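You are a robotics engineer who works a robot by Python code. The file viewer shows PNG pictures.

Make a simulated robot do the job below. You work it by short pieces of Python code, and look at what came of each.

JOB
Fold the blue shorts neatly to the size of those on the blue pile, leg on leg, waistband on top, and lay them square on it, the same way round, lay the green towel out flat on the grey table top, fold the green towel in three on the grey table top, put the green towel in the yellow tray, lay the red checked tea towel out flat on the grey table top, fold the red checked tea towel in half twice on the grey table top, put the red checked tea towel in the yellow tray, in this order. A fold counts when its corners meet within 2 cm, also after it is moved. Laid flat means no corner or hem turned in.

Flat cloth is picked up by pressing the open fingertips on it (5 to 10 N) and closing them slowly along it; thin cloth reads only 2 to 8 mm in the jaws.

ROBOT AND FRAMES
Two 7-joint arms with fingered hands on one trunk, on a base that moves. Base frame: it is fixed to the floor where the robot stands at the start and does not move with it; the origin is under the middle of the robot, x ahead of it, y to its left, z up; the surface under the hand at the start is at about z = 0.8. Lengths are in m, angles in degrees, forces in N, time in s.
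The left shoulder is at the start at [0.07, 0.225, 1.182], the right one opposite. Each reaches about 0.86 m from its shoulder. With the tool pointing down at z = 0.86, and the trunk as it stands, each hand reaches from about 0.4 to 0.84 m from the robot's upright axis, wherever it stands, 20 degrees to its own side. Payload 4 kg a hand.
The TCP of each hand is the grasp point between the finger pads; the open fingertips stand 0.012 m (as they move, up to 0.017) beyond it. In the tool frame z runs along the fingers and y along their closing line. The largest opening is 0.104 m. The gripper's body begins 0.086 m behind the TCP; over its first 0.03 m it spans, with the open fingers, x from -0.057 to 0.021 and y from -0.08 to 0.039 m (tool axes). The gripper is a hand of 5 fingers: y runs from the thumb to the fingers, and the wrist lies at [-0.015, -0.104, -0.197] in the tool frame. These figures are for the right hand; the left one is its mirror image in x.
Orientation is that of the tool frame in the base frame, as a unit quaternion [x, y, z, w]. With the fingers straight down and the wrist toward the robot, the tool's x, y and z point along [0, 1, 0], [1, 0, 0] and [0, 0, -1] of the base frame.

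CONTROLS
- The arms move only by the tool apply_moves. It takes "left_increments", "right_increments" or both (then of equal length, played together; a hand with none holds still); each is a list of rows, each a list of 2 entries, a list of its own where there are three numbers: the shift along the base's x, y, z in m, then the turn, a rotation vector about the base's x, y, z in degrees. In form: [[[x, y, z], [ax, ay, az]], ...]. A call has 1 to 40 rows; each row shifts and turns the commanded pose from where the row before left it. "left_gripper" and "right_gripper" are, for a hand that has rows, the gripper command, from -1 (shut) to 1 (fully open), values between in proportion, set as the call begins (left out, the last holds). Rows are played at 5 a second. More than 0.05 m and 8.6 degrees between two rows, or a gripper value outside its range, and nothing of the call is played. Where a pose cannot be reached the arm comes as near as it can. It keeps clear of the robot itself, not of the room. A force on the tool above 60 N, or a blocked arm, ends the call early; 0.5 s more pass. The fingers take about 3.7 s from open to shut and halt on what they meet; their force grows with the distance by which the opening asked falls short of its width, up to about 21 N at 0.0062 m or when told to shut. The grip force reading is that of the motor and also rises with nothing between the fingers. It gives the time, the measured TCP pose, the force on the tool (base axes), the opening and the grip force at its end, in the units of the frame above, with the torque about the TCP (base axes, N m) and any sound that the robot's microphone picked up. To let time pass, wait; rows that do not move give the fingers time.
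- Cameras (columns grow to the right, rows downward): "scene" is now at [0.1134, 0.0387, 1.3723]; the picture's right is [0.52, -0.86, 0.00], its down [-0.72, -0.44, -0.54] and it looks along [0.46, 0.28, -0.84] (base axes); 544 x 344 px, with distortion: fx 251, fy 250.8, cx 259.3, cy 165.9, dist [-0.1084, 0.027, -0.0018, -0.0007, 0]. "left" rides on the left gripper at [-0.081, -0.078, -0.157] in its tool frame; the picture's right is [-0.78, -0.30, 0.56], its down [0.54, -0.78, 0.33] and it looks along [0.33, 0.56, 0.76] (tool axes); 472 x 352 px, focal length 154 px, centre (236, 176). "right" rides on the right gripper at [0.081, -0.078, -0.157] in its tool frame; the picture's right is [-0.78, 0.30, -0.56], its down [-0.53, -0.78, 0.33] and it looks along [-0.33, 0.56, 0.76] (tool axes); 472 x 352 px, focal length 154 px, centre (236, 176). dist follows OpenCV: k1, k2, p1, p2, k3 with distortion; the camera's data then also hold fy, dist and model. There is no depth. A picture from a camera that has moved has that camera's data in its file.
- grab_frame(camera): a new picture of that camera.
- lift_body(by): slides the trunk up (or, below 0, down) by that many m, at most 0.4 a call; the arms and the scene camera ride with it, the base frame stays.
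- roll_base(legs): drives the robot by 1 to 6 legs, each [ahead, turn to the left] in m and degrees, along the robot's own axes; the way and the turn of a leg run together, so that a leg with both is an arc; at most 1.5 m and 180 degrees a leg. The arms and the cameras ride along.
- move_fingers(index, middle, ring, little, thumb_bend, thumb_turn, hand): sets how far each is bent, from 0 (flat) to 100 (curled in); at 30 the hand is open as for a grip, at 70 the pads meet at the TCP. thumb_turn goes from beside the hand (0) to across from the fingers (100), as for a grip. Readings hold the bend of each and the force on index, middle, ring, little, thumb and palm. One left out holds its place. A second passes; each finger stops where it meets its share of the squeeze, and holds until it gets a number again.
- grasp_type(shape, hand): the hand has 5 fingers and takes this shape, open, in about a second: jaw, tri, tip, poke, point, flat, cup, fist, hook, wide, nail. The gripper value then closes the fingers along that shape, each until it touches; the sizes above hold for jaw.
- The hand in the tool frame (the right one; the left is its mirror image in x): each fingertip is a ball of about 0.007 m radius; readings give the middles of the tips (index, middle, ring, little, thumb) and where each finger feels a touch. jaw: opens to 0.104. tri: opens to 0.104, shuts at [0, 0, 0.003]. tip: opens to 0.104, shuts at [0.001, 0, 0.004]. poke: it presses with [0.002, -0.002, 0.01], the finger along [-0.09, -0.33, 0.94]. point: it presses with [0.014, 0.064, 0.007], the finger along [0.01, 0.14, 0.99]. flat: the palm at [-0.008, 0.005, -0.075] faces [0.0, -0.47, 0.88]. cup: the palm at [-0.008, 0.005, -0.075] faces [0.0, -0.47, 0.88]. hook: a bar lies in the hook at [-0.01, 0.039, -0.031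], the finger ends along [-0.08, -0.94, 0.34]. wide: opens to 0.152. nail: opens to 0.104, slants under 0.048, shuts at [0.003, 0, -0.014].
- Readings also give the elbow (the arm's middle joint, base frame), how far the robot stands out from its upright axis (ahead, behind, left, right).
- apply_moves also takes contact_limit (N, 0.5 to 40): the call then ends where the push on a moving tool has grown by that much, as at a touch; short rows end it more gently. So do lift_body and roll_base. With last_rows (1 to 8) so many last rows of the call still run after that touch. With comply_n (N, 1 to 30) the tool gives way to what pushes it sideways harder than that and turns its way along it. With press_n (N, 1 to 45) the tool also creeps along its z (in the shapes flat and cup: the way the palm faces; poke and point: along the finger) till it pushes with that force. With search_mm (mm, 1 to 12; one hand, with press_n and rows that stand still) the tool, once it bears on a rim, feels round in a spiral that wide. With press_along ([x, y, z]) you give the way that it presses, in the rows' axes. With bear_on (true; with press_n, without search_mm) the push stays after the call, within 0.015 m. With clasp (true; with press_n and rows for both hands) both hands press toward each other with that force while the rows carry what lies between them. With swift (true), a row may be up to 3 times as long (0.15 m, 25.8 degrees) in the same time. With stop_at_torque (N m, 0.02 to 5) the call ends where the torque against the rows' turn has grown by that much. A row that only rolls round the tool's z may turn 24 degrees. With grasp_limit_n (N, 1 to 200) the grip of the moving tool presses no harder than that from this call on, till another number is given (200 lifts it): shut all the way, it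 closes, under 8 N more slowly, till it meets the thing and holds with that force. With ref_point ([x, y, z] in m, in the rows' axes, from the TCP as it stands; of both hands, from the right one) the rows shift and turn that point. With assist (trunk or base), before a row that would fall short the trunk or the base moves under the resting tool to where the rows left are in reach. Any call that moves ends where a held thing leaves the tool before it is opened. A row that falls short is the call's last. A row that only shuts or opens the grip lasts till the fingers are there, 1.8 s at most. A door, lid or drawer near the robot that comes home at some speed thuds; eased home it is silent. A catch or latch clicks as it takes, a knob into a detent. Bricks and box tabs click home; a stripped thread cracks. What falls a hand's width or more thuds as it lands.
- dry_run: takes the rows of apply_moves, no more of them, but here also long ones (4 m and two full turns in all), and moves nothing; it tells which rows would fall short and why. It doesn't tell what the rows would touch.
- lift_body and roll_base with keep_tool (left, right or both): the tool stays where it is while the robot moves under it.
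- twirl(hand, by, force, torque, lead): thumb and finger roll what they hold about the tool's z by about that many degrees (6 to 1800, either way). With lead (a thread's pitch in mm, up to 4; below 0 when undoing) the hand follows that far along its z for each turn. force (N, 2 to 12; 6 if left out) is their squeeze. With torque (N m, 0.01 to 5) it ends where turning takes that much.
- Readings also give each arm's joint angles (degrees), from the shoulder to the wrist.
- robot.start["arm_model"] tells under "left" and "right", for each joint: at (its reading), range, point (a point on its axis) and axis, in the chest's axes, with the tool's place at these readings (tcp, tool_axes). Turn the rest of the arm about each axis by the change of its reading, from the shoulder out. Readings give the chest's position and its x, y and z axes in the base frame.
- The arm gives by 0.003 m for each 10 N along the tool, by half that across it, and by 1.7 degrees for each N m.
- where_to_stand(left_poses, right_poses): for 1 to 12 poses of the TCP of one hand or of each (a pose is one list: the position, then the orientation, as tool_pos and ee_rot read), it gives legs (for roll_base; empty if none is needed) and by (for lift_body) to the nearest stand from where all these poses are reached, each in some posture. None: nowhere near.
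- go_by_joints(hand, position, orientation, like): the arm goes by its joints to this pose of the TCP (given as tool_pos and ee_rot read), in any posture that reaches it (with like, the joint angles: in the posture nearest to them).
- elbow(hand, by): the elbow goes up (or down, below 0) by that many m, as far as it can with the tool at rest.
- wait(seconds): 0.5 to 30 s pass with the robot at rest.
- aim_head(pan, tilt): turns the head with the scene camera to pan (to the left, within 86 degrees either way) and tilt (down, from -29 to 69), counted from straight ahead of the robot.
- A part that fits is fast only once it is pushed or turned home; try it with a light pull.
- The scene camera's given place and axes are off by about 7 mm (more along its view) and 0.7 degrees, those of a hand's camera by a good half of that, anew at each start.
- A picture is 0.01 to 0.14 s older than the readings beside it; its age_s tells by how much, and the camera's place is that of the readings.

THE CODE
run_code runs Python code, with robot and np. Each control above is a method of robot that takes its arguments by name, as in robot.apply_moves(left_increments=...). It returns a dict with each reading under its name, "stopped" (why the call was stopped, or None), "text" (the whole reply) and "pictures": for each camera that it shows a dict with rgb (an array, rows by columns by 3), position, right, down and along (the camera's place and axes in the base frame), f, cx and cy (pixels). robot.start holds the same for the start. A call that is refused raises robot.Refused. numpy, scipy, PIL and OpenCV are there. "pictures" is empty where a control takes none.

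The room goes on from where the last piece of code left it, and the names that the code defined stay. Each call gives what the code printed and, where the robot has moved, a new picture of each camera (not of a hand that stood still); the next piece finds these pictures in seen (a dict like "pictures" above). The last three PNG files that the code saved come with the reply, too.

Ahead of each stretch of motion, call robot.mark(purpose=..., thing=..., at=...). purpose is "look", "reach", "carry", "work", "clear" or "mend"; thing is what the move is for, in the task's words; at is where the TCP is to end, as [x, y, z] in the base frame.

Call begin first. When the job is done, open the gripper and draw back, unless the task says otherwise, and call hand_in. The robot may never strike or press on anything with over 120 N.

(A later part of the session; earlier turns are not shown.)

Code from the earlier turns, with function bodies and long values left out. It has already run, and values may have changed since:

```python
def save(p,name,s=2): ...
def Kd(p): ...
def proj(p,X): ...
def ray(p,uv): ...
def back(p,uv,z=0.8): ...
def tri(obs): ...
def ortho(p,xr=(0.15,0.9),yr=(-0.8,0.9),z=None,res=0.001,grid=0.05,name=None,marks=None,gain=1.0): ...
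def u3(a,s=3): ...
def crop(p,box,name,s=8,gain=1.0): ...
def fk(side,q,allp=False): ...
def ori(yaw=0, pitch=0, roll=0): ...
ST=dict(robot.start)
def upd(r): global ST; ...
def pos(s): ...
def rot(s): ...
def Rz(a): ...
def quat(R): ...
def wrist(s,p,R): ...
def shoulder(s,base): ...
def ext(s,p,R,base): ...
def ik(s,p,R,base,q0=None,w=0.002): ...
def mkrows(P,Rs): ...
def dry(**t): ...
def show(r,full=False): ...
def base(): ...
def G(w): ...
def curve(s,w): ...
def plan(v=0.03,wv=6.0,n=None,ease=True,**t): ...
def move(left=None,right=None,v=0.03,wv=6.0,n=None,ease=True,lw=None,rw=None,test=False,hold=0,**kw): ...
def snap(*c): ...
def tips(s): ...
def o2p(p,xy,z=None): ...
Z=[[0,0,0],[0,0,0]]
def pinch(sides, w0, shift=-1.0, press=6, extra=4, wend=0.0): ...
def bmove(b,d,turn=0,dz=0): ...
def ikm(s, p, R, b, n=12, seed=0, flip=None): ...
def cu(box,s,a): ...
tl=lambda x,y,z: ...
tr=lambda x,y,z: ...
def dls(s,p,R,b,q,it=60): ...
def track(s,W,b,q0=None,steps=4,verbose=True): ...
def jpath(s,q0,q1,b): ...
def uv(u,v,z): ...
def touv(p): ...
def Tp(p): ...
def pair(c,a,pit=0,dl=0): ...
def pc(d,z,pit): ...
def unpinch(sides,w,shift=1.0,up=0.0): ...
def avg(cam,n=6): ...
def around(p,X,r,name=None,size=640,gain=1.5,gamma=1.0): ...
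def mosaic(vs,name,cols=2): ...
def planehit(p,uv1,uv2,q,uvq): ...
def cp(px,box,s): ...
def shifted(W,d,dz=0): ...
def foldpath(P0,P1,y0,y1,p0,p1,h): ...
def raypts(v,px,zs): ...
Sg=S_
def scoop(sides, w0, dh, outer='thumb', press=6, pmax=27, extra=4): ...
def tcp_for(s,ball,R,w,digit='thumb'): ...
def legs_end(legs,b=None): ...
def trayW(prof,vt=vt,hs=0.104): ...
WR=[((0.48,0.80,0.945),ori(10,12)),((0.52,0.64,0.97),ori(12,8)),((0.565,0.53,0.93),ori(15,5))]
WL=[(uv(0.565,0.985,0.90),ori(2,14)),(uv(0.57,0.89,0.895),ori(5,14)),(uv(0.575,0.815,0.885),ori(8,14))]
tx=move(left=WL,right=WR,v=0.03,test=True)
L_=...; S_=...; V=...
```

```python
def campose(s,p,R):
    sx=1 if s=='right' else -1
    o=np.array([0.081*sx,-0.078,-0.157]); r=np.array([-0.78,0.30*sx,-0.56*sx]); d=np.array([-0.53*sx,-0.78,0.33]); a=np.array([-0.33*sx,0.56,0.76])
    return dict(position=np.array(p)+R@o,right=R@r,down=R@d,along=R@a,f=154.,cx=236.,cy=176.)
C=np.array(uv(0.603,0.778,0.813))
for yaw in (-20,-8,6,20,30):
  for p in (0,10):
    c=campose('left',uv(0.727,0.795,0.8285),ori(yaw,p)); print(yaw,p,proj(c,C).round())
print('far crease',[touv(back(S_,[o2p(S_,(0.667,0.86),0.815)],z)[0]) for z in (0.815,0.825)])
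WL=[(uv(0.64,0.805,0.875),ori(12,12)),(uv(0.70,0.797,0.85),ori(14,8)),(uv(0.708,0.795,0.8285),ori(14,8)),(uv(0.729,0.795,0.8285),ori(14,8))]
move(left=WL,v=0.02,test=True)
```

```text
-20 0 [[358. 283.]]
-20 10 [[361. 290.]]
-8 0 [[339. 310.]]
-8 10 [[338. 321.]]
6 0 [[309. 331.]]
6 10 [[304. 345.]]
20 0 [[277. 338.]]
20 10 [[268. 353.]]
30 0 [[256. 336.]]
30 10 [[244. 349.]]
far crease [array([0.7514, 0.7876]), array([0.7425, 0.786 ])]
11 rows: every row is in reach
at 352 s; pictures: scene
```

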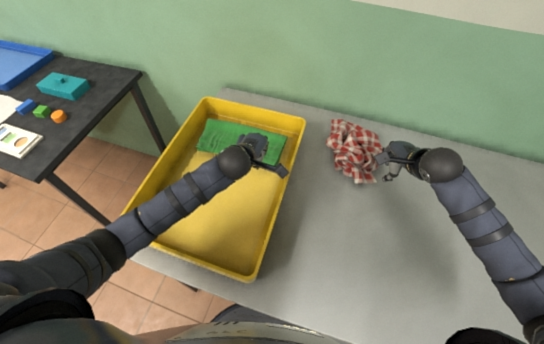

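```python
Rk=ori(0,5)
WL=[(uv(0.64,0.805,0.875),ori(4,10)),(uv(0.698,0.797,0.848),Rk),(uv(0.706,0.795,0.8285),Rk)]
tx=move(left=WL,v=0.02,test=True)
def cornerview(n=10):
    global L_
    L_=avg('left',n); return around(L_,uv(0.615,0.785,0.814),0.04,size=700,gain=2.2)
if 'every row' in tx:
    robot.mark(purpose='mend',thing='green towel',at=list(uv(0.728,0.795,0.8285)))
    move(left=WL,v=0.02,lw=0.004)
    v0=cornerview(); L0=L_
    move(left=[(uv(0.728,0.795,0.8285),Rk)],v=0.005,ease=False)
    v1=cornerview()
    mosaic([v0,v1,around(L0,uv(0.72,0.79,0.82),0.05,size=700,gain=2),around(L_,uv(0.72,0.79,0.82),0.05,size=700,gain=2)],'m1.png')
```

```text
10 rows: every row is in reach
t=354.6 stop=None base=[-0.0335, 0.6421, 19.4] chest z=1.291
 left p=[0.6217 0.8627 0.829 ] F=[0.2, 1.9, 1.8] w=0.0039 g=0.1 ff=[0.0, 0.1, 0.0, 0.0, 0.0, 0.0] q=[ 48  -1 -51  44  20 -41  22] el=[0.203, 0.942, 1.079]
 right p=[0.5651 0.5295 0.9303] F=[0.2, -0.1, -1.1] w=0.0361 g=0.1 ff=[0.0, 0.1, 0.0, 0.0, 0.0, 0.0] q=[ 12  46 -20 113  24 -68  38] el=[0.245, 0.258, 1.064]
 left joints allow a turn about the tool's z of: [30.0, -40.0]
t=356.1 stop=None base=[-0.0335, 0.6421, 19.4] chest z=1.291
 left p=[0.6429 0.8651 0.8286] F=[1.2, 0.3, 2.6] w=0.0031 g=0.0 ff=[0.0, 0.0, 0.0, 0.0, 0.1, 0.1] q=[ 55  -4 -60  30  31 -34  21] el=[0.23, 0.929, 1.112]
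 right p=[0.5652 0.5294 0.9301] F=[0.3, 0.0, -1.0] w=0.0361 g=0.1 ff=[0.0, 0.1, 0.0, 0.1, 0.1, 0.0] q=[ 12  46 -20 113  23 -68  38] el=[0.245, 0.258, 1.064]
 left joints allow a turn about the tool's z of: [0.0, -30.0]
at 356 s; pictures: scene, left, m1.png
```

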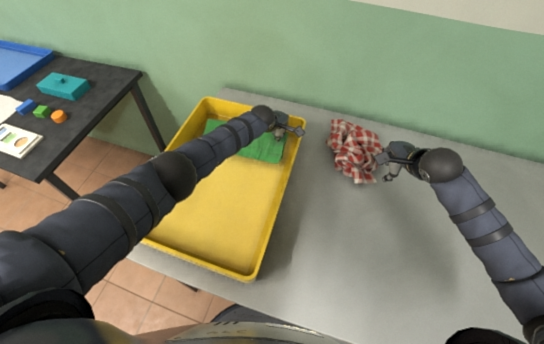

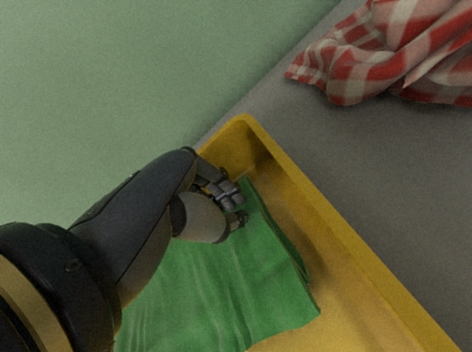

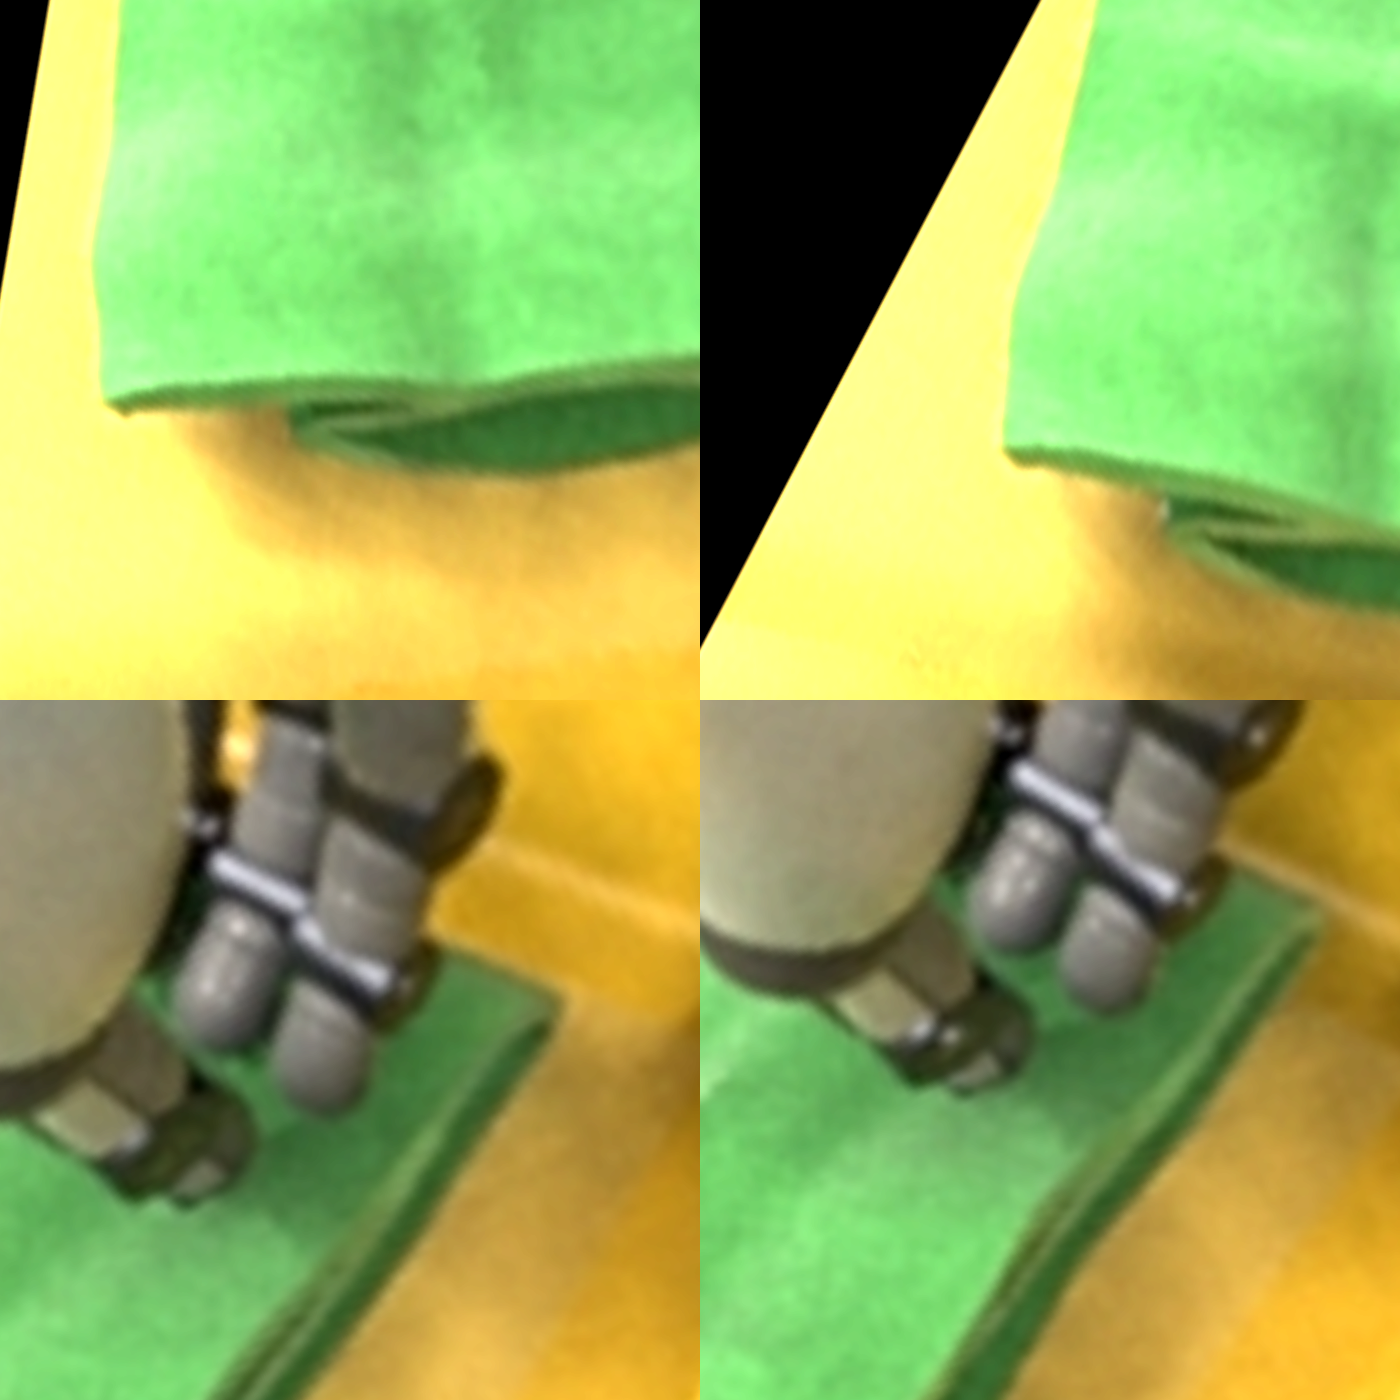

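```python
for nm,v,pts in [('before',v0,[(110,402),(290,420),(100,200)]),('after',v1,[(307,452),(462,515),(325,260)])]:
    print(nm,[touv(back(v,[p],0.813)[0]).round(4) for p in pts])
robot.mark(purpose='mend',thing='green towel',at=list(uv(0.631,0.80,0.845)))
WL=[(uv(0.722,0.796,0.852),ori(1,6)),(uv(0.67,0.799,0.868),ori(4,9)),(uv(0.630,0.802,0.848),ori(6,10))]
tx=move(left=WL,v=0.016,test=True)
if 'every row' in tx:
    move(left=WL,v=0.016,lw=0.034)
    L_=avg('left',10)
    v2=around(L_,uv(0.63,0.79,0.814),0.05,size=700,gain=2.2)
    ortho(L_,name='ol.png',xr=(0.48,0.72),yr=(0.78,0.98),res=0.0003,gain=2.0,z=0.813,grid=0.02,marks=tips('left'))
    mosaic([v2,around(L_,uv(0.72,0.785,0.814),0.06,size=700,gain=2.2)],'m1.png'); print(touv(tips('left')))
```

```text
before [array([0.5875, 0.783 ]), array([0.6075, 0.7781]), array([0.5882, 0.8086])]
after [array([0.613 , 0.7727]), array([0.6314, 0.7691]), array([0.61  , 0.7962])]
10 rows: every row is in reach
t=358.5 stop=None base=[-0.0335, 0.6421, 19.4] chest z=1.291
 left p=[0.5451 0.8629 0.8476] F=[-0.4, -0.2, -0.3] w=0.0343 g=0.1 ff=[0.0, 0.1, 0.0, 0.0, 0.0, 0.0] q=[ 41  16 -64  78   8 -53  51] el=[0.14, 1.019, 1.054]
 right p=[0.5654 0.5296 0.9302] F=[-0.2, 0.9, -1.1] w=0.0361 g=0.1 ff=[0.0, 0.0, 0.0, 0.0, 0.1, 0.0] q=[ 12  46 -20 113  24 -68  38] el=[0.245, 0.258, 1.064]
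 left joints allow a turn about the tool's z of: [40.0, -70.0]
[[0.6542 0.7968]
 [0.6539 0.8144]
 [0.6549 0.8308]
 [0.6542 0.8447]
 [0.6064 0.8027]]
at 358 s; pictures: scene, left, ol.png, m1.png
```

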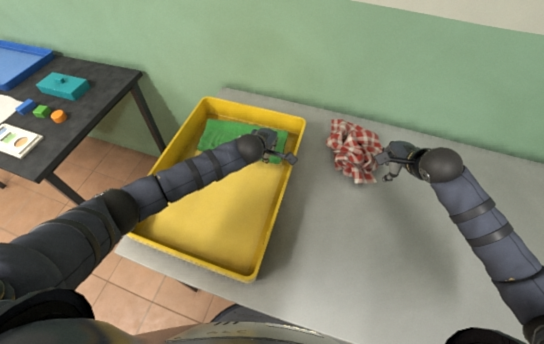

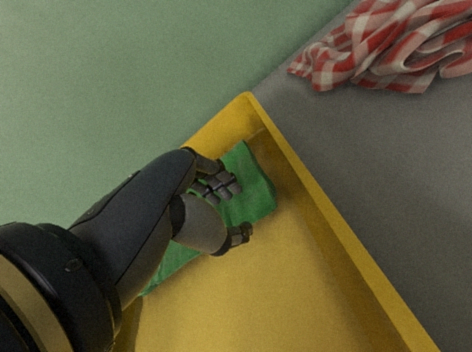

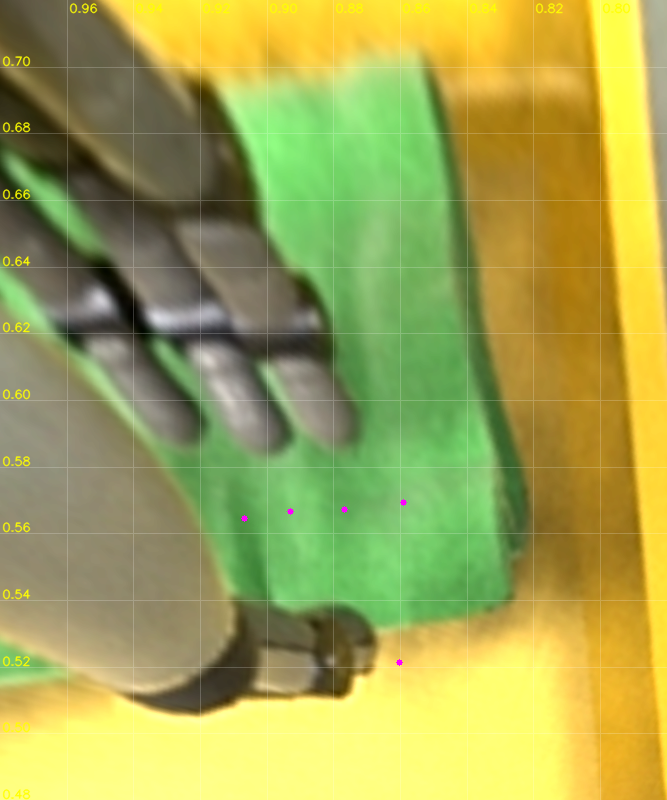

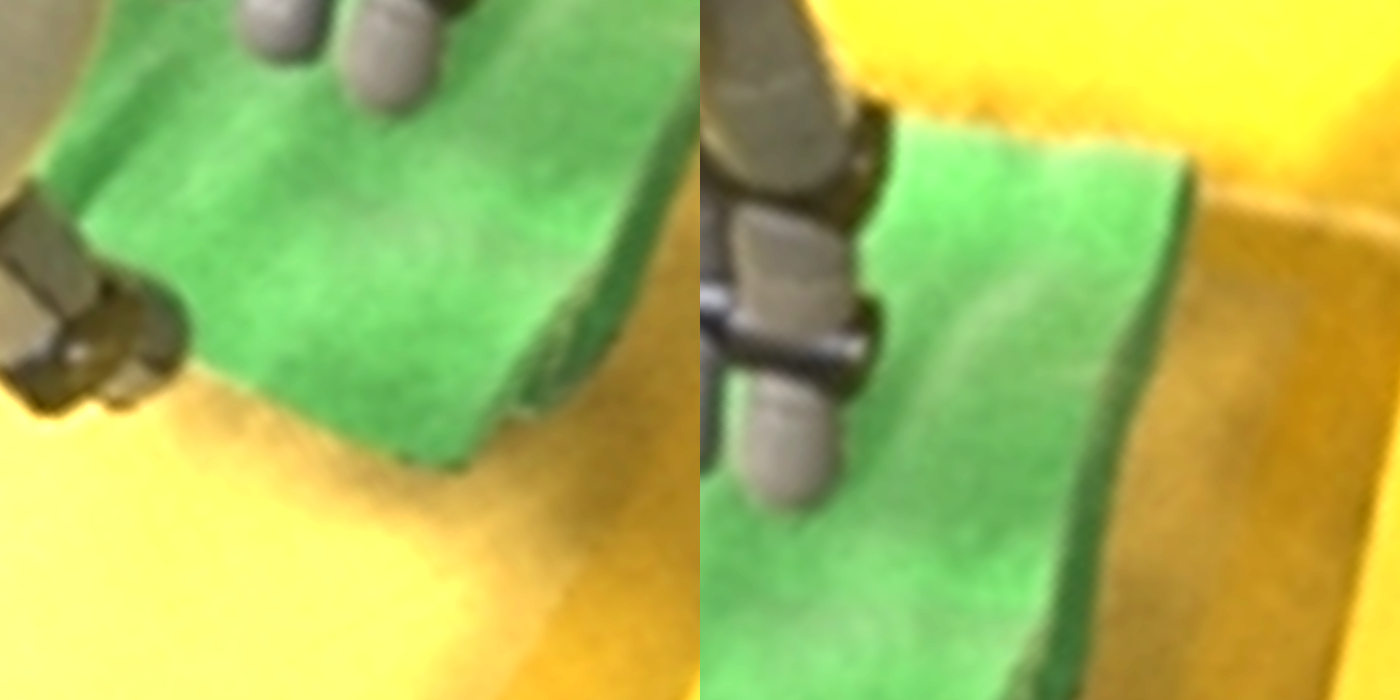

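```python
Rk=ori(6,8)
robot.mark(purpose='mend',thing='green towel',at=list(uv(0.638,0.795,0.824)))
move(left=[(uv(0.6225,0.796,0.838),Rk),(uv(0.6225,0.795,0.826),Rk)],v=0.01,ease=False)
show(robot.apply_moves(left_increments=[Z]*4,press_n=4))
v0=around(avg('left',8),uv(0.625,0.785,0.818),0.05,size=700,gain=2.2)
pinch(['left'],0.034,shift=+1,press=4)
L_=avg('left',8);v1=around(L_,uv(0.635,0.785,0.818),0.05,size=700,gain=2.2)
mosaic([v0,v1],'m1.png')
```

```text
t=359.5 stop=None base=[-0.0335, 0.6421, 19.4] chest z=1.291
 left p=[0.5383 0.854  0.8255] F=[-0.3, 0.5, 1.5] w=0.0343 g=0.1 ff=[0.0, 0.0, 0.1, 0.0, 0.1, 0.0] q=[ 40  14 -64  75   8 -52  52] el=[0.139, 1.008, 1.047]
 right p=[0.5654 0.5295 0.9301] F=[-0.3, 0.9, -1.3] w=0.0361 g=0.0 ff=[0.1, 0.0, 0.0, 0.1, 0.0, 0.0] q=[ 12  46 -20 113  24 -68  38] el=[0.245, 0.258, 1.064]
 left joints allow a turn about the tool's z of: [40.0, -70.0]
t=360.6 stop=None base=[-0.0335, 0.6421, 19.4] chest z=1.291
 left p=[0.5386 0.8542 0.8233] F=[0.1, 1.6, 1.9] w=0.0343 g=0.1 ff=[0.0, 0.0, 0.0, 0.0, 0.0, 0.0] q=[ 40  14 -64  74   7 -52  52] el=[0.139, 1.007, 1.046]
 right p=[0.5653 0.5295 0.9302] F=[-0.2, 1.0, -1.2] w=0.0361 g=0.0 ff=[0.0, 0.0, 0.1, 0.0, 0.0, 0.1] q=[ 12  46 -20 113  24 -68  38] el=[0.245, 0.258, 1.064]
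 left joints allow a turn about the tool's z of: [40.0, -70.0]
t=363.1 stop=None base=[-0.0335, 0.6421, 19.4] chest z=1.291
 left p=[0.5526 0.8563 0.824 ] F=[0.8, 1.1, 3.5] w=0.0000 g=21.5 ff=[0.0, 0.1, 0.1, 0.0, 0.1, 0.0] q=[ 41  12 -64  71   8 -50  50] el=[0.149, 1.001, 1.051]
 right p=[0.5652 0.5294 0.9302] F=[-0.3, 1.0, -1.2] w=0.0361 g=0.1 ff=[0.0, 0.0, 0.1, 0.0, 0.0, 0.0] q=[ 12  46 -20 113  24 -68  38] el=[0.245, 0.258, 1.064]
 left joints allow a turn about the tool's z of: [40.0, -70.0]
at 363 s; pictures: scene, left, m1.png
```

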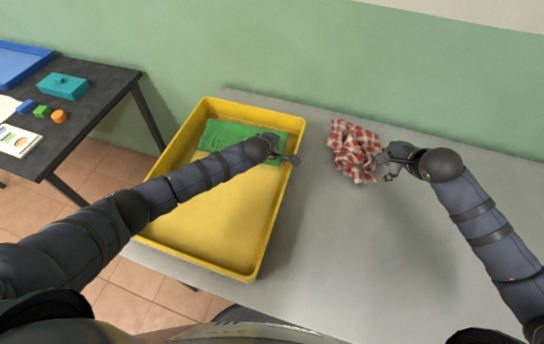

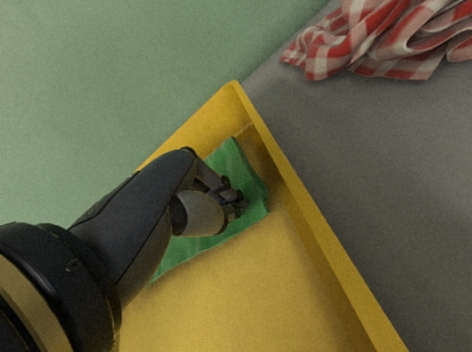

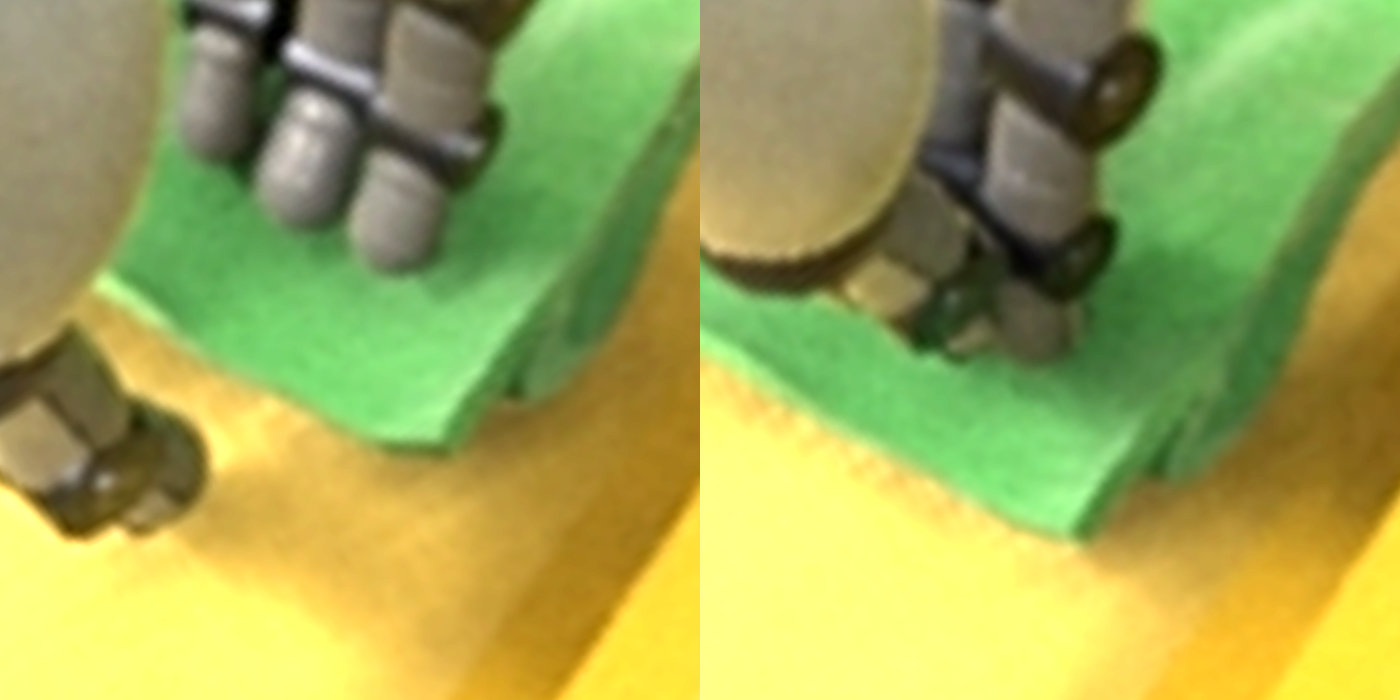

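```python
move(left=[(pos('left')+np.array(uv(0.006,0,0.022)),None)],v=0.008,ease=False,hold=1)
L_=avg('left',8);v1=around(L_,uv(0.635,0.785,0.822),0.05,size=700,gain=2.2,name='l.png')
```

```text
t=364.4 stop=None base=[-0.0335, 0.6421, 19.4] chest z=1.291
 left p=[0.5582 0.8568 0.845 ] F=[-0.3, 1.2, -1.6] w=0.0000 g=2.5 ff=[0.0, 0.0, 0.0, 0.1, 0.0, 0.0] q=[ 43  12 -63  73  10 -53  49] el=[0.154, 1.004, 1.057]
 right p=[0.5654 0.5295 0.9302] F=[-0.3, 1.0, -1.3] w=0.0361 g=0.0 ff=[0.0, 0.0, 0.0, 0.0, 0.0, 0.0] q=[ 12  46 -20 113  24 -68  38] el=[0.245, 0.258, 1.064]
 left joints allow a turn about the tool's z of: [90.0, -70.0]
at 367 s; pictures: scene, left, l.png
```

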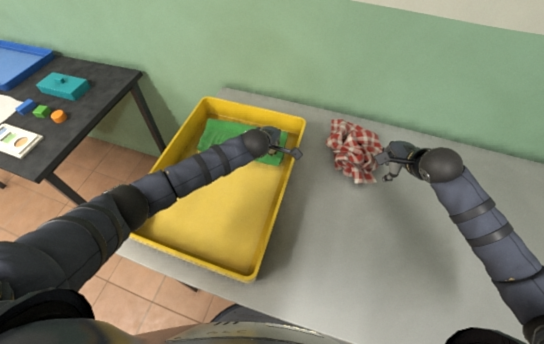

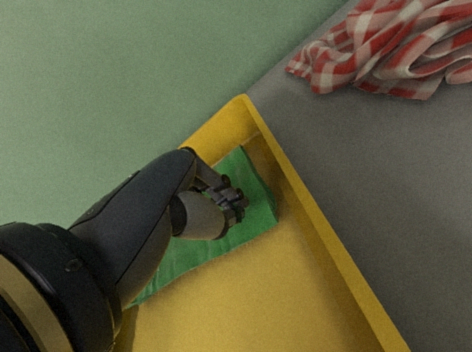

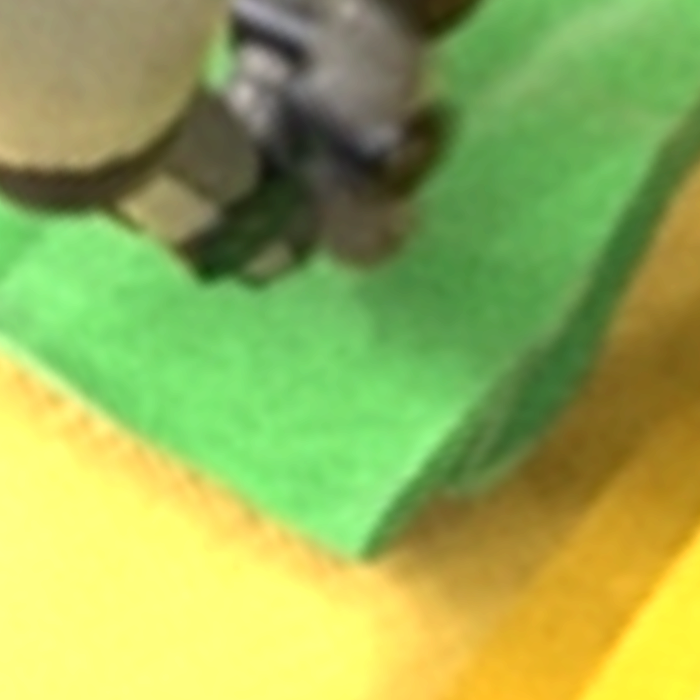

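```python
for z in (0.814,0.82): print(z,[touv(back(v1,[p],z)[0]).round(4) for p in [(365,552),(445,495),(180,460)]])
w=0.03
def TP(u,v,z,yaw,p,w=w): R=ori(yaw,p); return (tcp_for('left',uv(u,v,z),R,w),R)
WL=[TP(0.605,0.797,0.835,6,22),TP(0.594,0.797,0.82,6,32),TP(0.597,0.797,0.8125,6,35)]
WL2=[TP(0.619,0.797,0.8125,6,35),TP(0.623,0.797,0.822,6,36),TP(0.631,0.797,0.833,6,38)]
tx=move(left=WL+WL2,v=0.012,test=True)
if 'every row' in tx:
    robot.mark(purpose='mend',thing='green towel',at=list(WL2[-1][0]))
    move(left=WL,v=0.012,lw=w)
    v0=around(avg('left',8),uv(0.615,0.79,0.818),0.05,size=700,gain=2.2,name='l.png'); print(touv(tips('left')[4]),tips('left')[4])
```

```text
0.814 [array([0.6144, 0.7665]), array([0.6282, 0.763 ]), array([0.6098, 0.7961])]
0.82 [array([0.612 , 0.7647]), array([0.6254, 0.7613]), array([0.6075, 0.7933])]
11 rows: every row is in reach
t=369.4 stop=None base=[-0.0335, 0.6421, 19.4] chest z=1.291
 left p=[0.5298 0.855  0.8278] F=[-0.2, 0.3, 1.5] w=0.0294 g=0.1 ff=[0.0, 0.0, 0.0, 0.0, 1.5, 0.0] q=[ 23  15 -57  78 -44 -36  80] el=[0.063, 0.989, 0.998]
 right p=[0.5651 0.5294 0.9303] F=[-0.6, 0.9, -1.1] w=0.0361 g=0.1 ff=[0.0, 0.0, 0.1, 0.0, 0.1, 0.0] q=[ 12  46 -20 113  23 -68  38] el=[0.245, 0.258, 1.064]
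 left joints allow a turn about the tool's z of: [320.0, -50.0]
[0.5981 0.7964] [0.5136 0.853  0.8127]
at 369 s; pictures: scene, left, l.png
```

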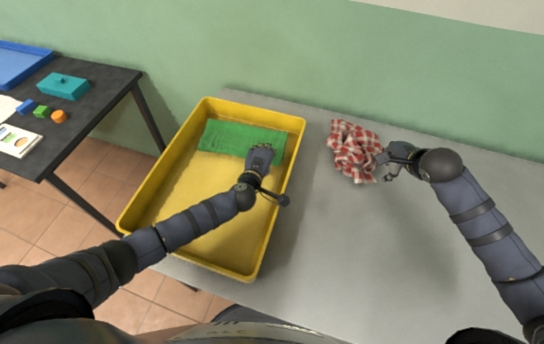

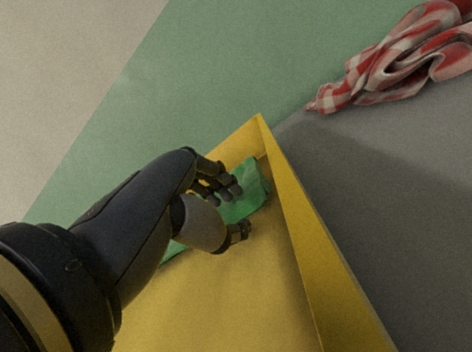

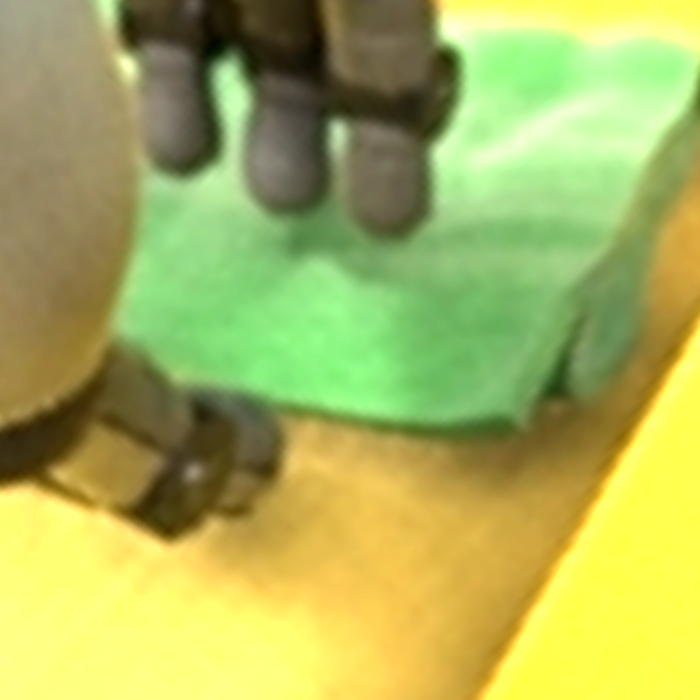

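```python
for a,b in [((365,552),(522,425)),((447,492),(562,392))]:
    X,e=tri([(v1,a),(v0,b)]); print(touv(X),X[2],e)
X=planehit(v1,(180,460),(300,530),v0,(320,412)); print(touv(X),X[2])
X=planehit(v1,(60,380),(180,460),v0,(200,388)); print(touv(X),X[2])
```

```text
[0.6149 0.7653] 0.8128872323836077 [np.float64(0.00147197366878188), np.float64(0.001471973668781648)]
[0.6309 0.7637] 0.8098123615412423 [np.float64(0.0005217711191448092), np.float64(0.0005217711191450072)]
[0.6124 0.7937] 0.8082259950748477
[0.6118 0.8139] 0.8073786464007585
at 369 s; pictures: none, as the robot has not moved
```

```python
w=0.034
WL=[TP(0.600,0.795,0.8135,6,24,0.032),TP(0.601,0.794,0.8135,6,13,0.034)]
robot.mark(purpose='mend',thing='green towel',at=list(uv(0.641,0.794,0.822)))
move(left=WL,v=0.012,wv=5,lw=w,ease=False)
show(robot.apply_moves(left_increments=[Z]*4,press_n=7))
print(touv(tips('left')),tips('left')[:,2])
v0=around(avg('left',8),uv(0.625,0.785,0.818),0.05,size=700,gain=2.2)
if ST['left_finger forces'][4]>2:
    show(robot.apply_moves(**scoop(['left'],0.034,0.0105,press=7)))
L_=avg('left',8);v1=around(L_,uv(0.635,0.785,0.818),0.05,size=700,gain=2.2)
mosaic([v0,v1],'m1.png')
```

```text
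t=370.9 stop=None base=[-0.0335, 0.6421, 19.4] chest z=1.291
 left p=[0.5402 0.8544 0.8223] F=[1.6, 0.3, 5.8] w=0.0333 g=0.0 ff=[0.0, 0.0, 0.0, 0.1, 2.7, 0.0] q=[ 37  14 -63  76   0 -48  55] el=[0.126, 1.007, 1.038]
 right p=[0.5652 0.5295 0.9301] F=[-0.4, 0.9, -1.0] w=0.0361 g=0.0 ff=[0.0, 0.1, 0.0, 0.0, 0.0, 0.0] q=[ 12  46 -20 113  23 -68  38] el=[0.245, 0.258, 1.064]
 left joints allow a turn about the tool's z of: [40.0, -70.0]
t=372.2 stop=None base=[-0.0335, 0.6421, 19.4] chest z=1.291
 left p=[0.5396 0.8539 0.8224] F=[-0.2, 0.1, 7.7] w=0.0325 g=0.1 ff=[0.0, 0.0, 0.1, 0.0, 4.9, 0.0] q=[ 37  14 -63  76   0 -48  55] el=[0.126, 1.007, 1.038]
 right p=[0.5648 0.5294 0.9305] F=[-0.5, 0.8, -1.1] w=0.0361 g=0.2 ff=[0.2, 0.1, 0.0, 0.0, 0.1, 0.1] q=[ 12  46 -20 113  23 -68  38] el=[0.245, 0.258, 1.064]
 left joints allow a turn about the tool's z of: [40.0, -60.0]
[[0.6486 0.7886]
 [0.6483 0.8062]
 [0.6473 0.8228]
 [0.646  0.8364]
 [0.5996 0.7951]] [0.8241 0.8238 0.8267 0.839  0.813 ]
t=374.4 stop=None base=[-0.0335, 0.6421, 19.4] chest z=1.291
 left p=[0.5544 0.8548 0.8229] F=[0.4, 1.6, 7.4] w=0.0000 g=20.8 ff=[0.1, 0.0, 0.2, 0.1, 0.0, 0.1] q=[ 29  12 -58  73 -27 -37  69] el=[0.098, 0.986, 1.012]
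 right p=[0.5648 0.5291 0.9305] F=[0.2, 0.4, -1.1] w=0.0361 g=0.2 ff=[0.0, 0.0, 0.1, 0.0, 0.0, 0.1] q=[ 12  46 -20 113  23 -68  38] el=[0.245, 0.258, 1.064]
 left joints allow a turn about the tool's z of: [150.0, -50.0]
at 374 s; pictures: scene, left, m1.png
```

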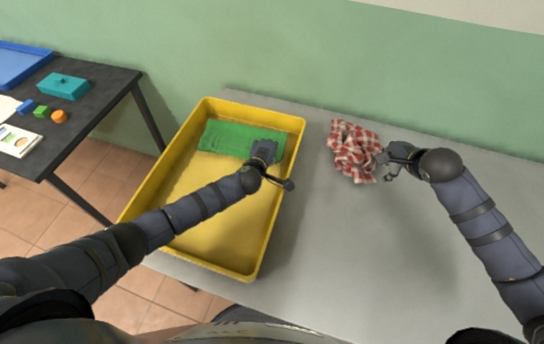

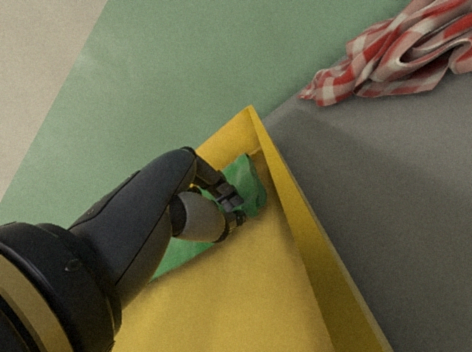

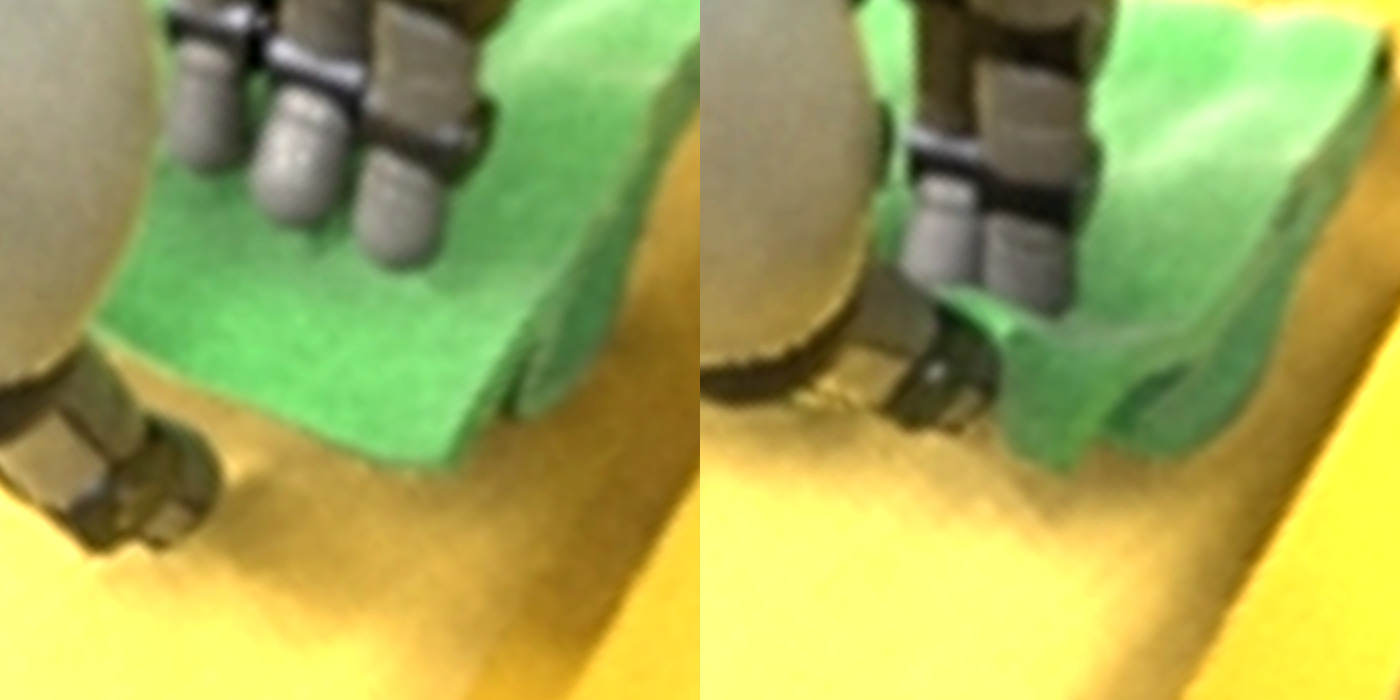

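```python
p=pos('left')
WL=[(p+np.array(uv(0.006,0,0.018)),ori(6,27)),(p+np.array(uv(0.028,-0.001,0.04)),ori(6,27))]
move(left=WL,v=0.01,hold=1)
L_=avg('left',8);v1=around(L_,uv(0.655,0.785,0.83),0.06,size=700,gain=2.2)
S_=avg('scene',6)
mosaic([v1,around(S_,uv(0.68,0.85,0.82),0.16,size=700,gain=1.3)],'m1.png'); print(touv(pos('left')))
```

```text
t=376.6 stop=None base=[-0.0335, 0.6421, 19.4] chest z=1.291
 left p=[0.5817 0.8574 0.8594] F=[1.2, 0.3, 1.0] w=0.0000 g=21.6 ff=[0.0, 0.0, 0.0, 0.0, 0.0, 0.0] q=[ 35  12 -58  74 -17 -40  62] el=[0.124, 0.992, 1.029]
 right p=[0.5653 0.5295 0.9302] F=[0.2, 0.4, -0.9] w=0.0361 g=0.1 ff=[0.0, 0.1, 0.1, 0.0, 0.0, 0.0] q=[ 12  46 -20 113  23 -68  38] el=[0.245, 0.258, 1.064]
 left joints allow a turn about the tool's z of: [130.0, -50.0]
[0.6662 0.7938]
at 377 s; pictures: scene, left, m1.png
```

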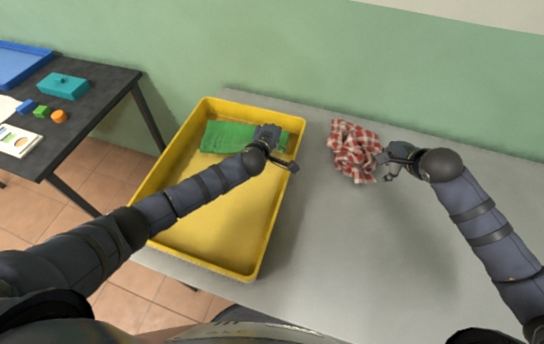

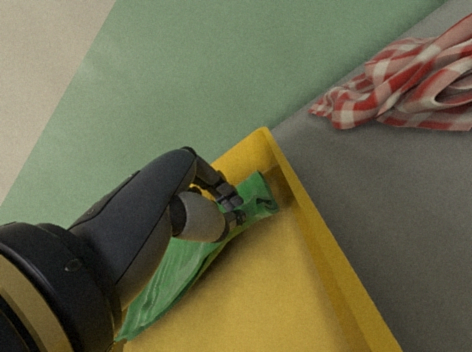

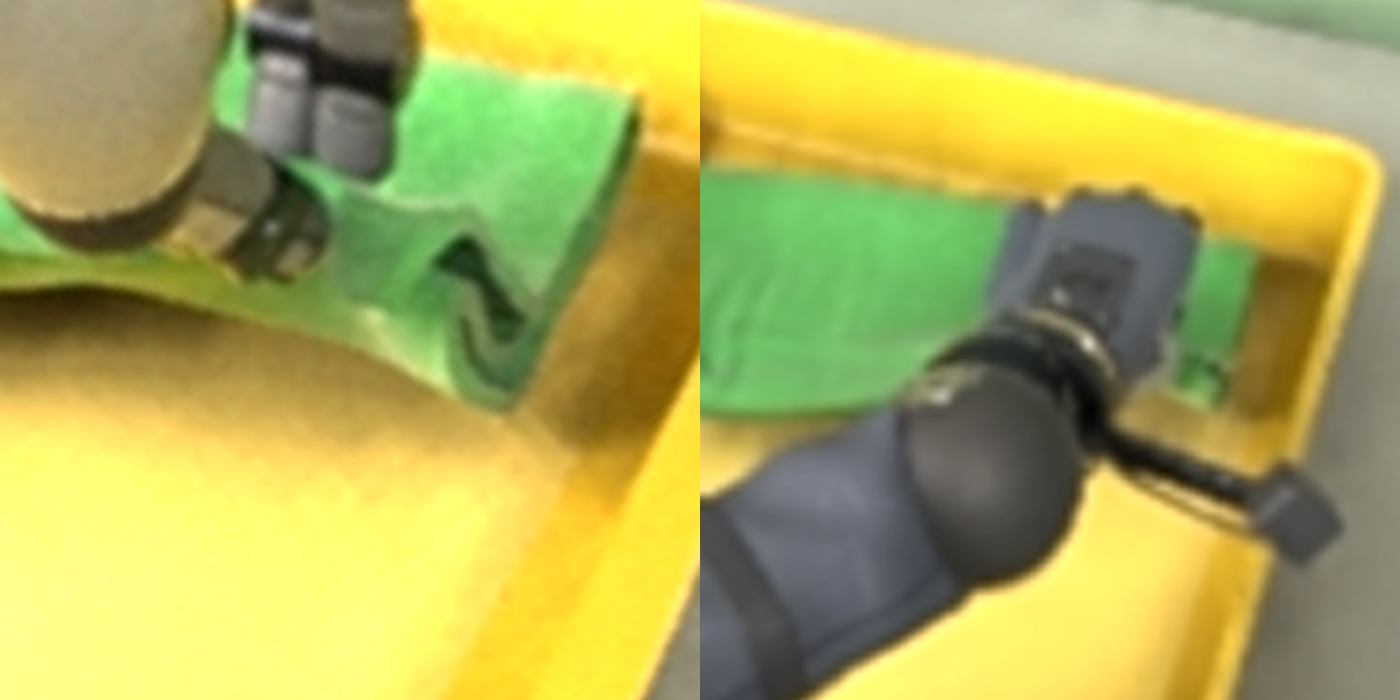

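```python
robot.mark(purpose='mend',thing='green towel',at=list(uv(0.60,0.86,0.835)))
move(left=[(uv(0.643,0.794,0.845),ori(6,30)),(uv(0.629,0.794,0.828),ori(6,35))],v=0.01)
unpinch(['left'],0.03,shift=0.3,up=0.009)
w=0.03
WL=[TP(0.592,0.80,0.822,6,36),TP(0.572,0.83,0.822,6,36),TP(0.568,0.865,0.816,6,38)]
move(left=WL,v=0.012)
L_=avg('left',10);S_=avg('scene',8)
v1=around(L_,uv(0.61,0.83,0.815),0.07,size=900,gain=2.2,name='l.png')
ortho(L_,name='ol.png',xr=(0.46,0.66),yr=(0.8,1.0),res=0.0003,gain=2.0,z=0.813,grid=0.02,marks=tips('left'))
ortho(S_,name='s.png',xr=(0.46,0.72),yr=(0.78,1.18),res=0.0005,gain=1.3,z=0.813,grid=0.02)
```

```text
t=378.3 stop=None base=[-0.0335, 0.6421, 19.4] chest z=1.292
 left p=[0.5451 0.8544 0.8288] F=[0.6, 1.6, 1.6] w=0.0000 g=20.8 ff=[0.1, 0.1, 0.1, 0.1, 0.0, 0.0] q=[ 23  12 -54  75 -45 -33  79] el=[0.071, 0.976, 0.997]
 right p=[0.5654 0.5295 0.9303] F=[0.2, 0.1, -0.8] w=0.0361 g=0.0 ff=[0.0, 0.0, 0.0, 0.0, 0.1, 0.1] q=[ 12  46 -20 113  23 -68  38] el=[0.245, 0.258, 1.064]
 left joints allow a turn about the tool's z of: [320.0, -40.0]
t=379.8 stop=None base=[-0.0335, 0.6421, 19.4] chest z=1.292
 left p=[0.5497 0.8549 0.8369] F=[-0.3, 1.6, 0.3] w=0.0304 g=0.1 ff=[0.0, 0.2, 0.0, 0.1, 0.1, 0.0] q=[ 24  12 -54  76 -42 -34  77] el=[0.075, 0.979, 0.999]
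 right p=[0.5654 0.5295 0.9301] F=[0.2, 0.1, -0.8] w=0.0361 g=0.1 ff=[0.0, 0.0, 0.1, 0.0, 0.1, 0.0] q=[ 12  46 -20 113  23 -68  38] el=[0.245, 0.258, 1.064]
 left joints allow a turn about the tool's z of: [320.0, -40.0]
t=382.2 stop=None base=[-0.0335, 0.6421, 19.4] chest z=1.291
 left p=[0.4926 0.92   0.8317] F=[1.5, 0.4, 1.6] w=0.0304 g=0.0 ff=[0.0, 0.0, 0.1, 0.0, 0.1, 0.0] q=[ 16  24 -49  86 -50 -28  84] el=[0.007, 1.023, 0.998]
 right p=[0.5654 0.5296 0.9302] F=[0.4, -0.1, -0.8] w=0.0361 g=0.0 ff=[0.0, 0.0, 0.0, 0.0, 0.0, 0.0] q=[ 12  46 -20 113  24 -68  38] el=[0.245, 0.258, 1.064]
 left joints allow a turn about the tool's z of: [310.0, -70.0]
at 382 s; pictures: scene, left, l.png, ol.png, s.png
```

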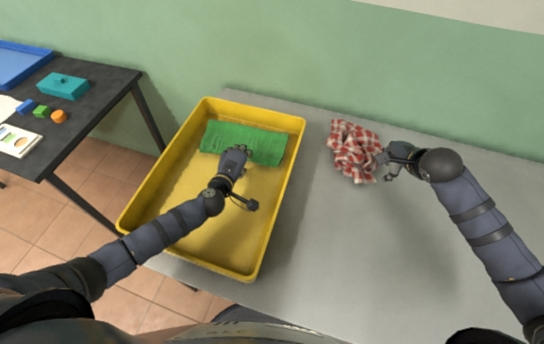

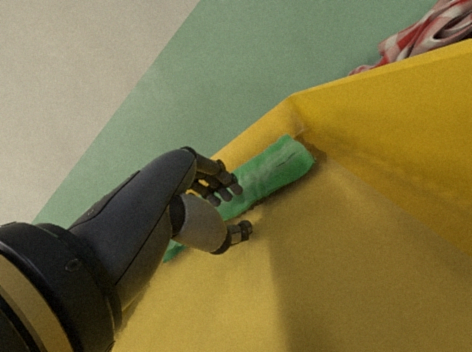

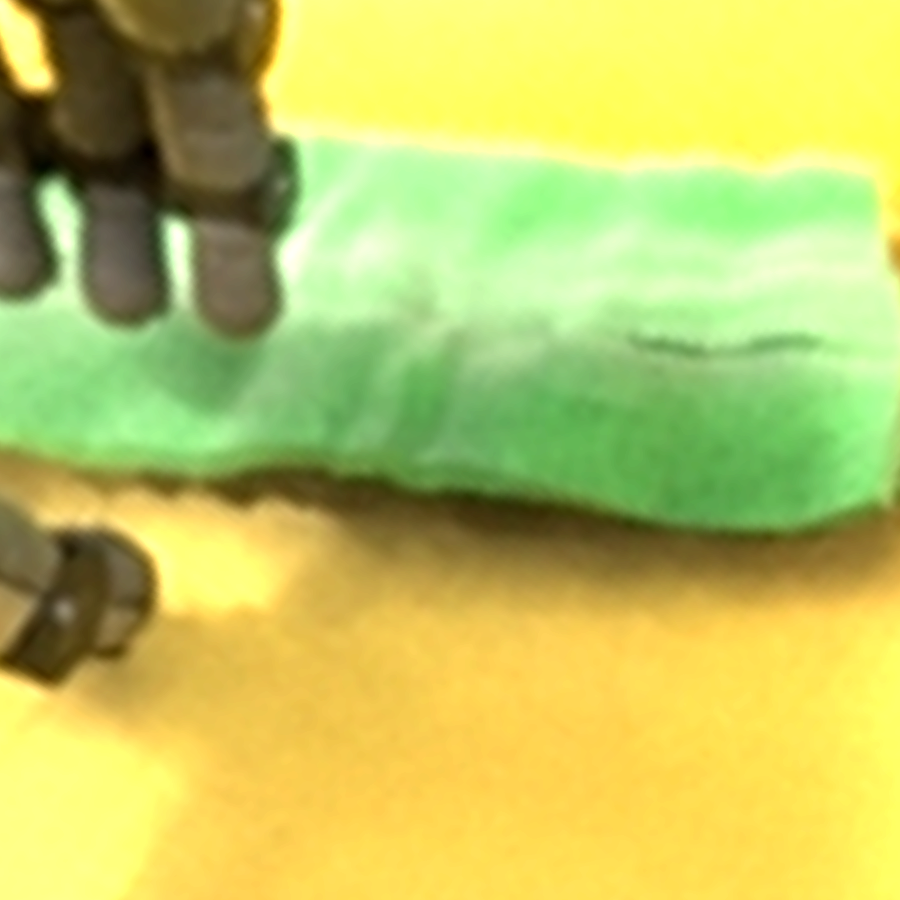

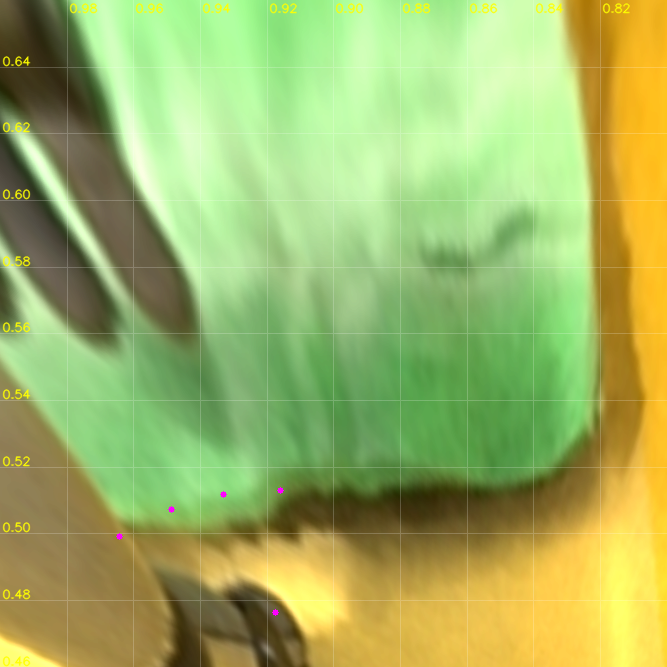

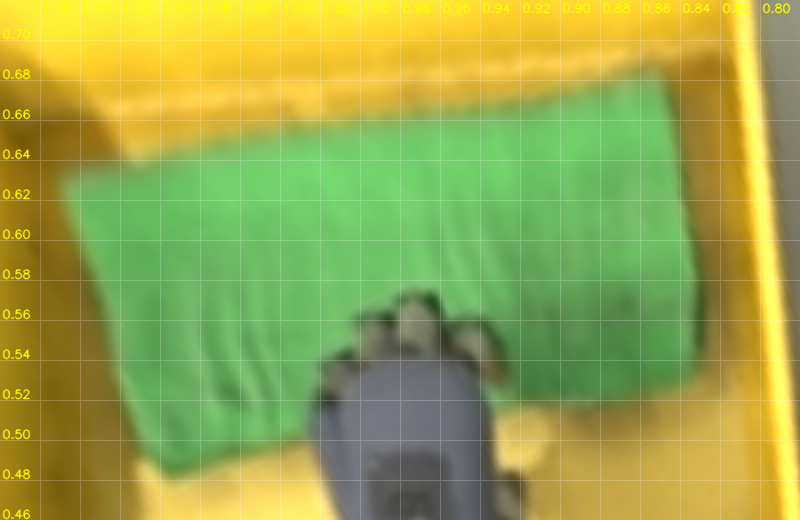

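```python
def TX(x,y,z,yaw,p,w=0.03): R=ori(yaw,p); return (tcp_for('left',(x,y,z),R,w),R)
robot.mark(purpose='mend',thing='green towel',at=[0.547,0.912,0.848])
move(left=[TX(0.497,0.9105,0.8128,6,42),TX(0.516,0.9115,0.8122,6,44)],v=0.008)
v0=around(avg('left',8),(0.52,0.90,0.818),0.05,size=700,gain=2.2)
move(left=[TX(0.521,0.912,0.820,6,44),TX(0.531,0.912,0.832,6,44)],v=0.006,ease=False)
L_=avg('left',10);v1=around(L_,(0.53,0.895,0.825),0.06,size=700,gain=2.2)
mosaic([v0,v1],'m1.png'); print(tips('left'))
```

```text
t=384.1 stop=None base=[-0.0335, 0.6421, 19.4] chest z=1.291
 left p=[0.5303 0.9133 0.8301] F=[-0.1, 1.6, 1.4] w=0.0309 g=0.1 ff=[0.0, 0.0, 0.0, 0.1, 1.0, 0.0] q=[ 16  16 -44  75 -75 -22 102] el=[0.03, 0.984, 0.986]
 right p=[0.5653 0.5295 0.9301] F=[0.5, -0.1, -0.8] w=0.0361 g=0.1 ff=[0.1, 0.0, 0.0, 0.0, 0.0, 0.0] q=[ 12  46 -20 113  24 -68  38] el=[0.245, 0.258, 1.064]
 left joints allow a turn about the tool's z of: [110.0, -60.0]
t=385.6 stop=None base=[-0.0335, 0.6421, 19.4] chest z=1.291
 left p=[0.5457 0.9137 0.8496] F=[-0.8, -0.7, 0.9] w=0.0309 g=0.0 ff=[0.0, 0.0, 0.0, 0.0, 0.0, 0.0] q=[ 18  15 -44  76 -66 -23  94] el=[0.042, 0.987, 0.991]
 right p=[0.5654 0.5295 0.9301] F=[0.4, -0.1, -0.8] w=0.0361 g=0.1 ff=[0.1, 0.0, 0.0, 0.0, 0.0, 0.0] q=[ 12  46 -20 113  24 -68  38] el=[0.245, 0.258, 1.064]
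 left joints allow a turn about the tool's z of: [310.0, -60.0]
[[0.5649 0.9095 0.8622]
 [0.5637 0.9265 0.8626]
 [0.5597 0.943  0.8654]
 [0.5499 0.9577 0.8742]
 [0.5314 0.9115 0.8309]]
at 386 s; pictures: scene, left, m1.png
```

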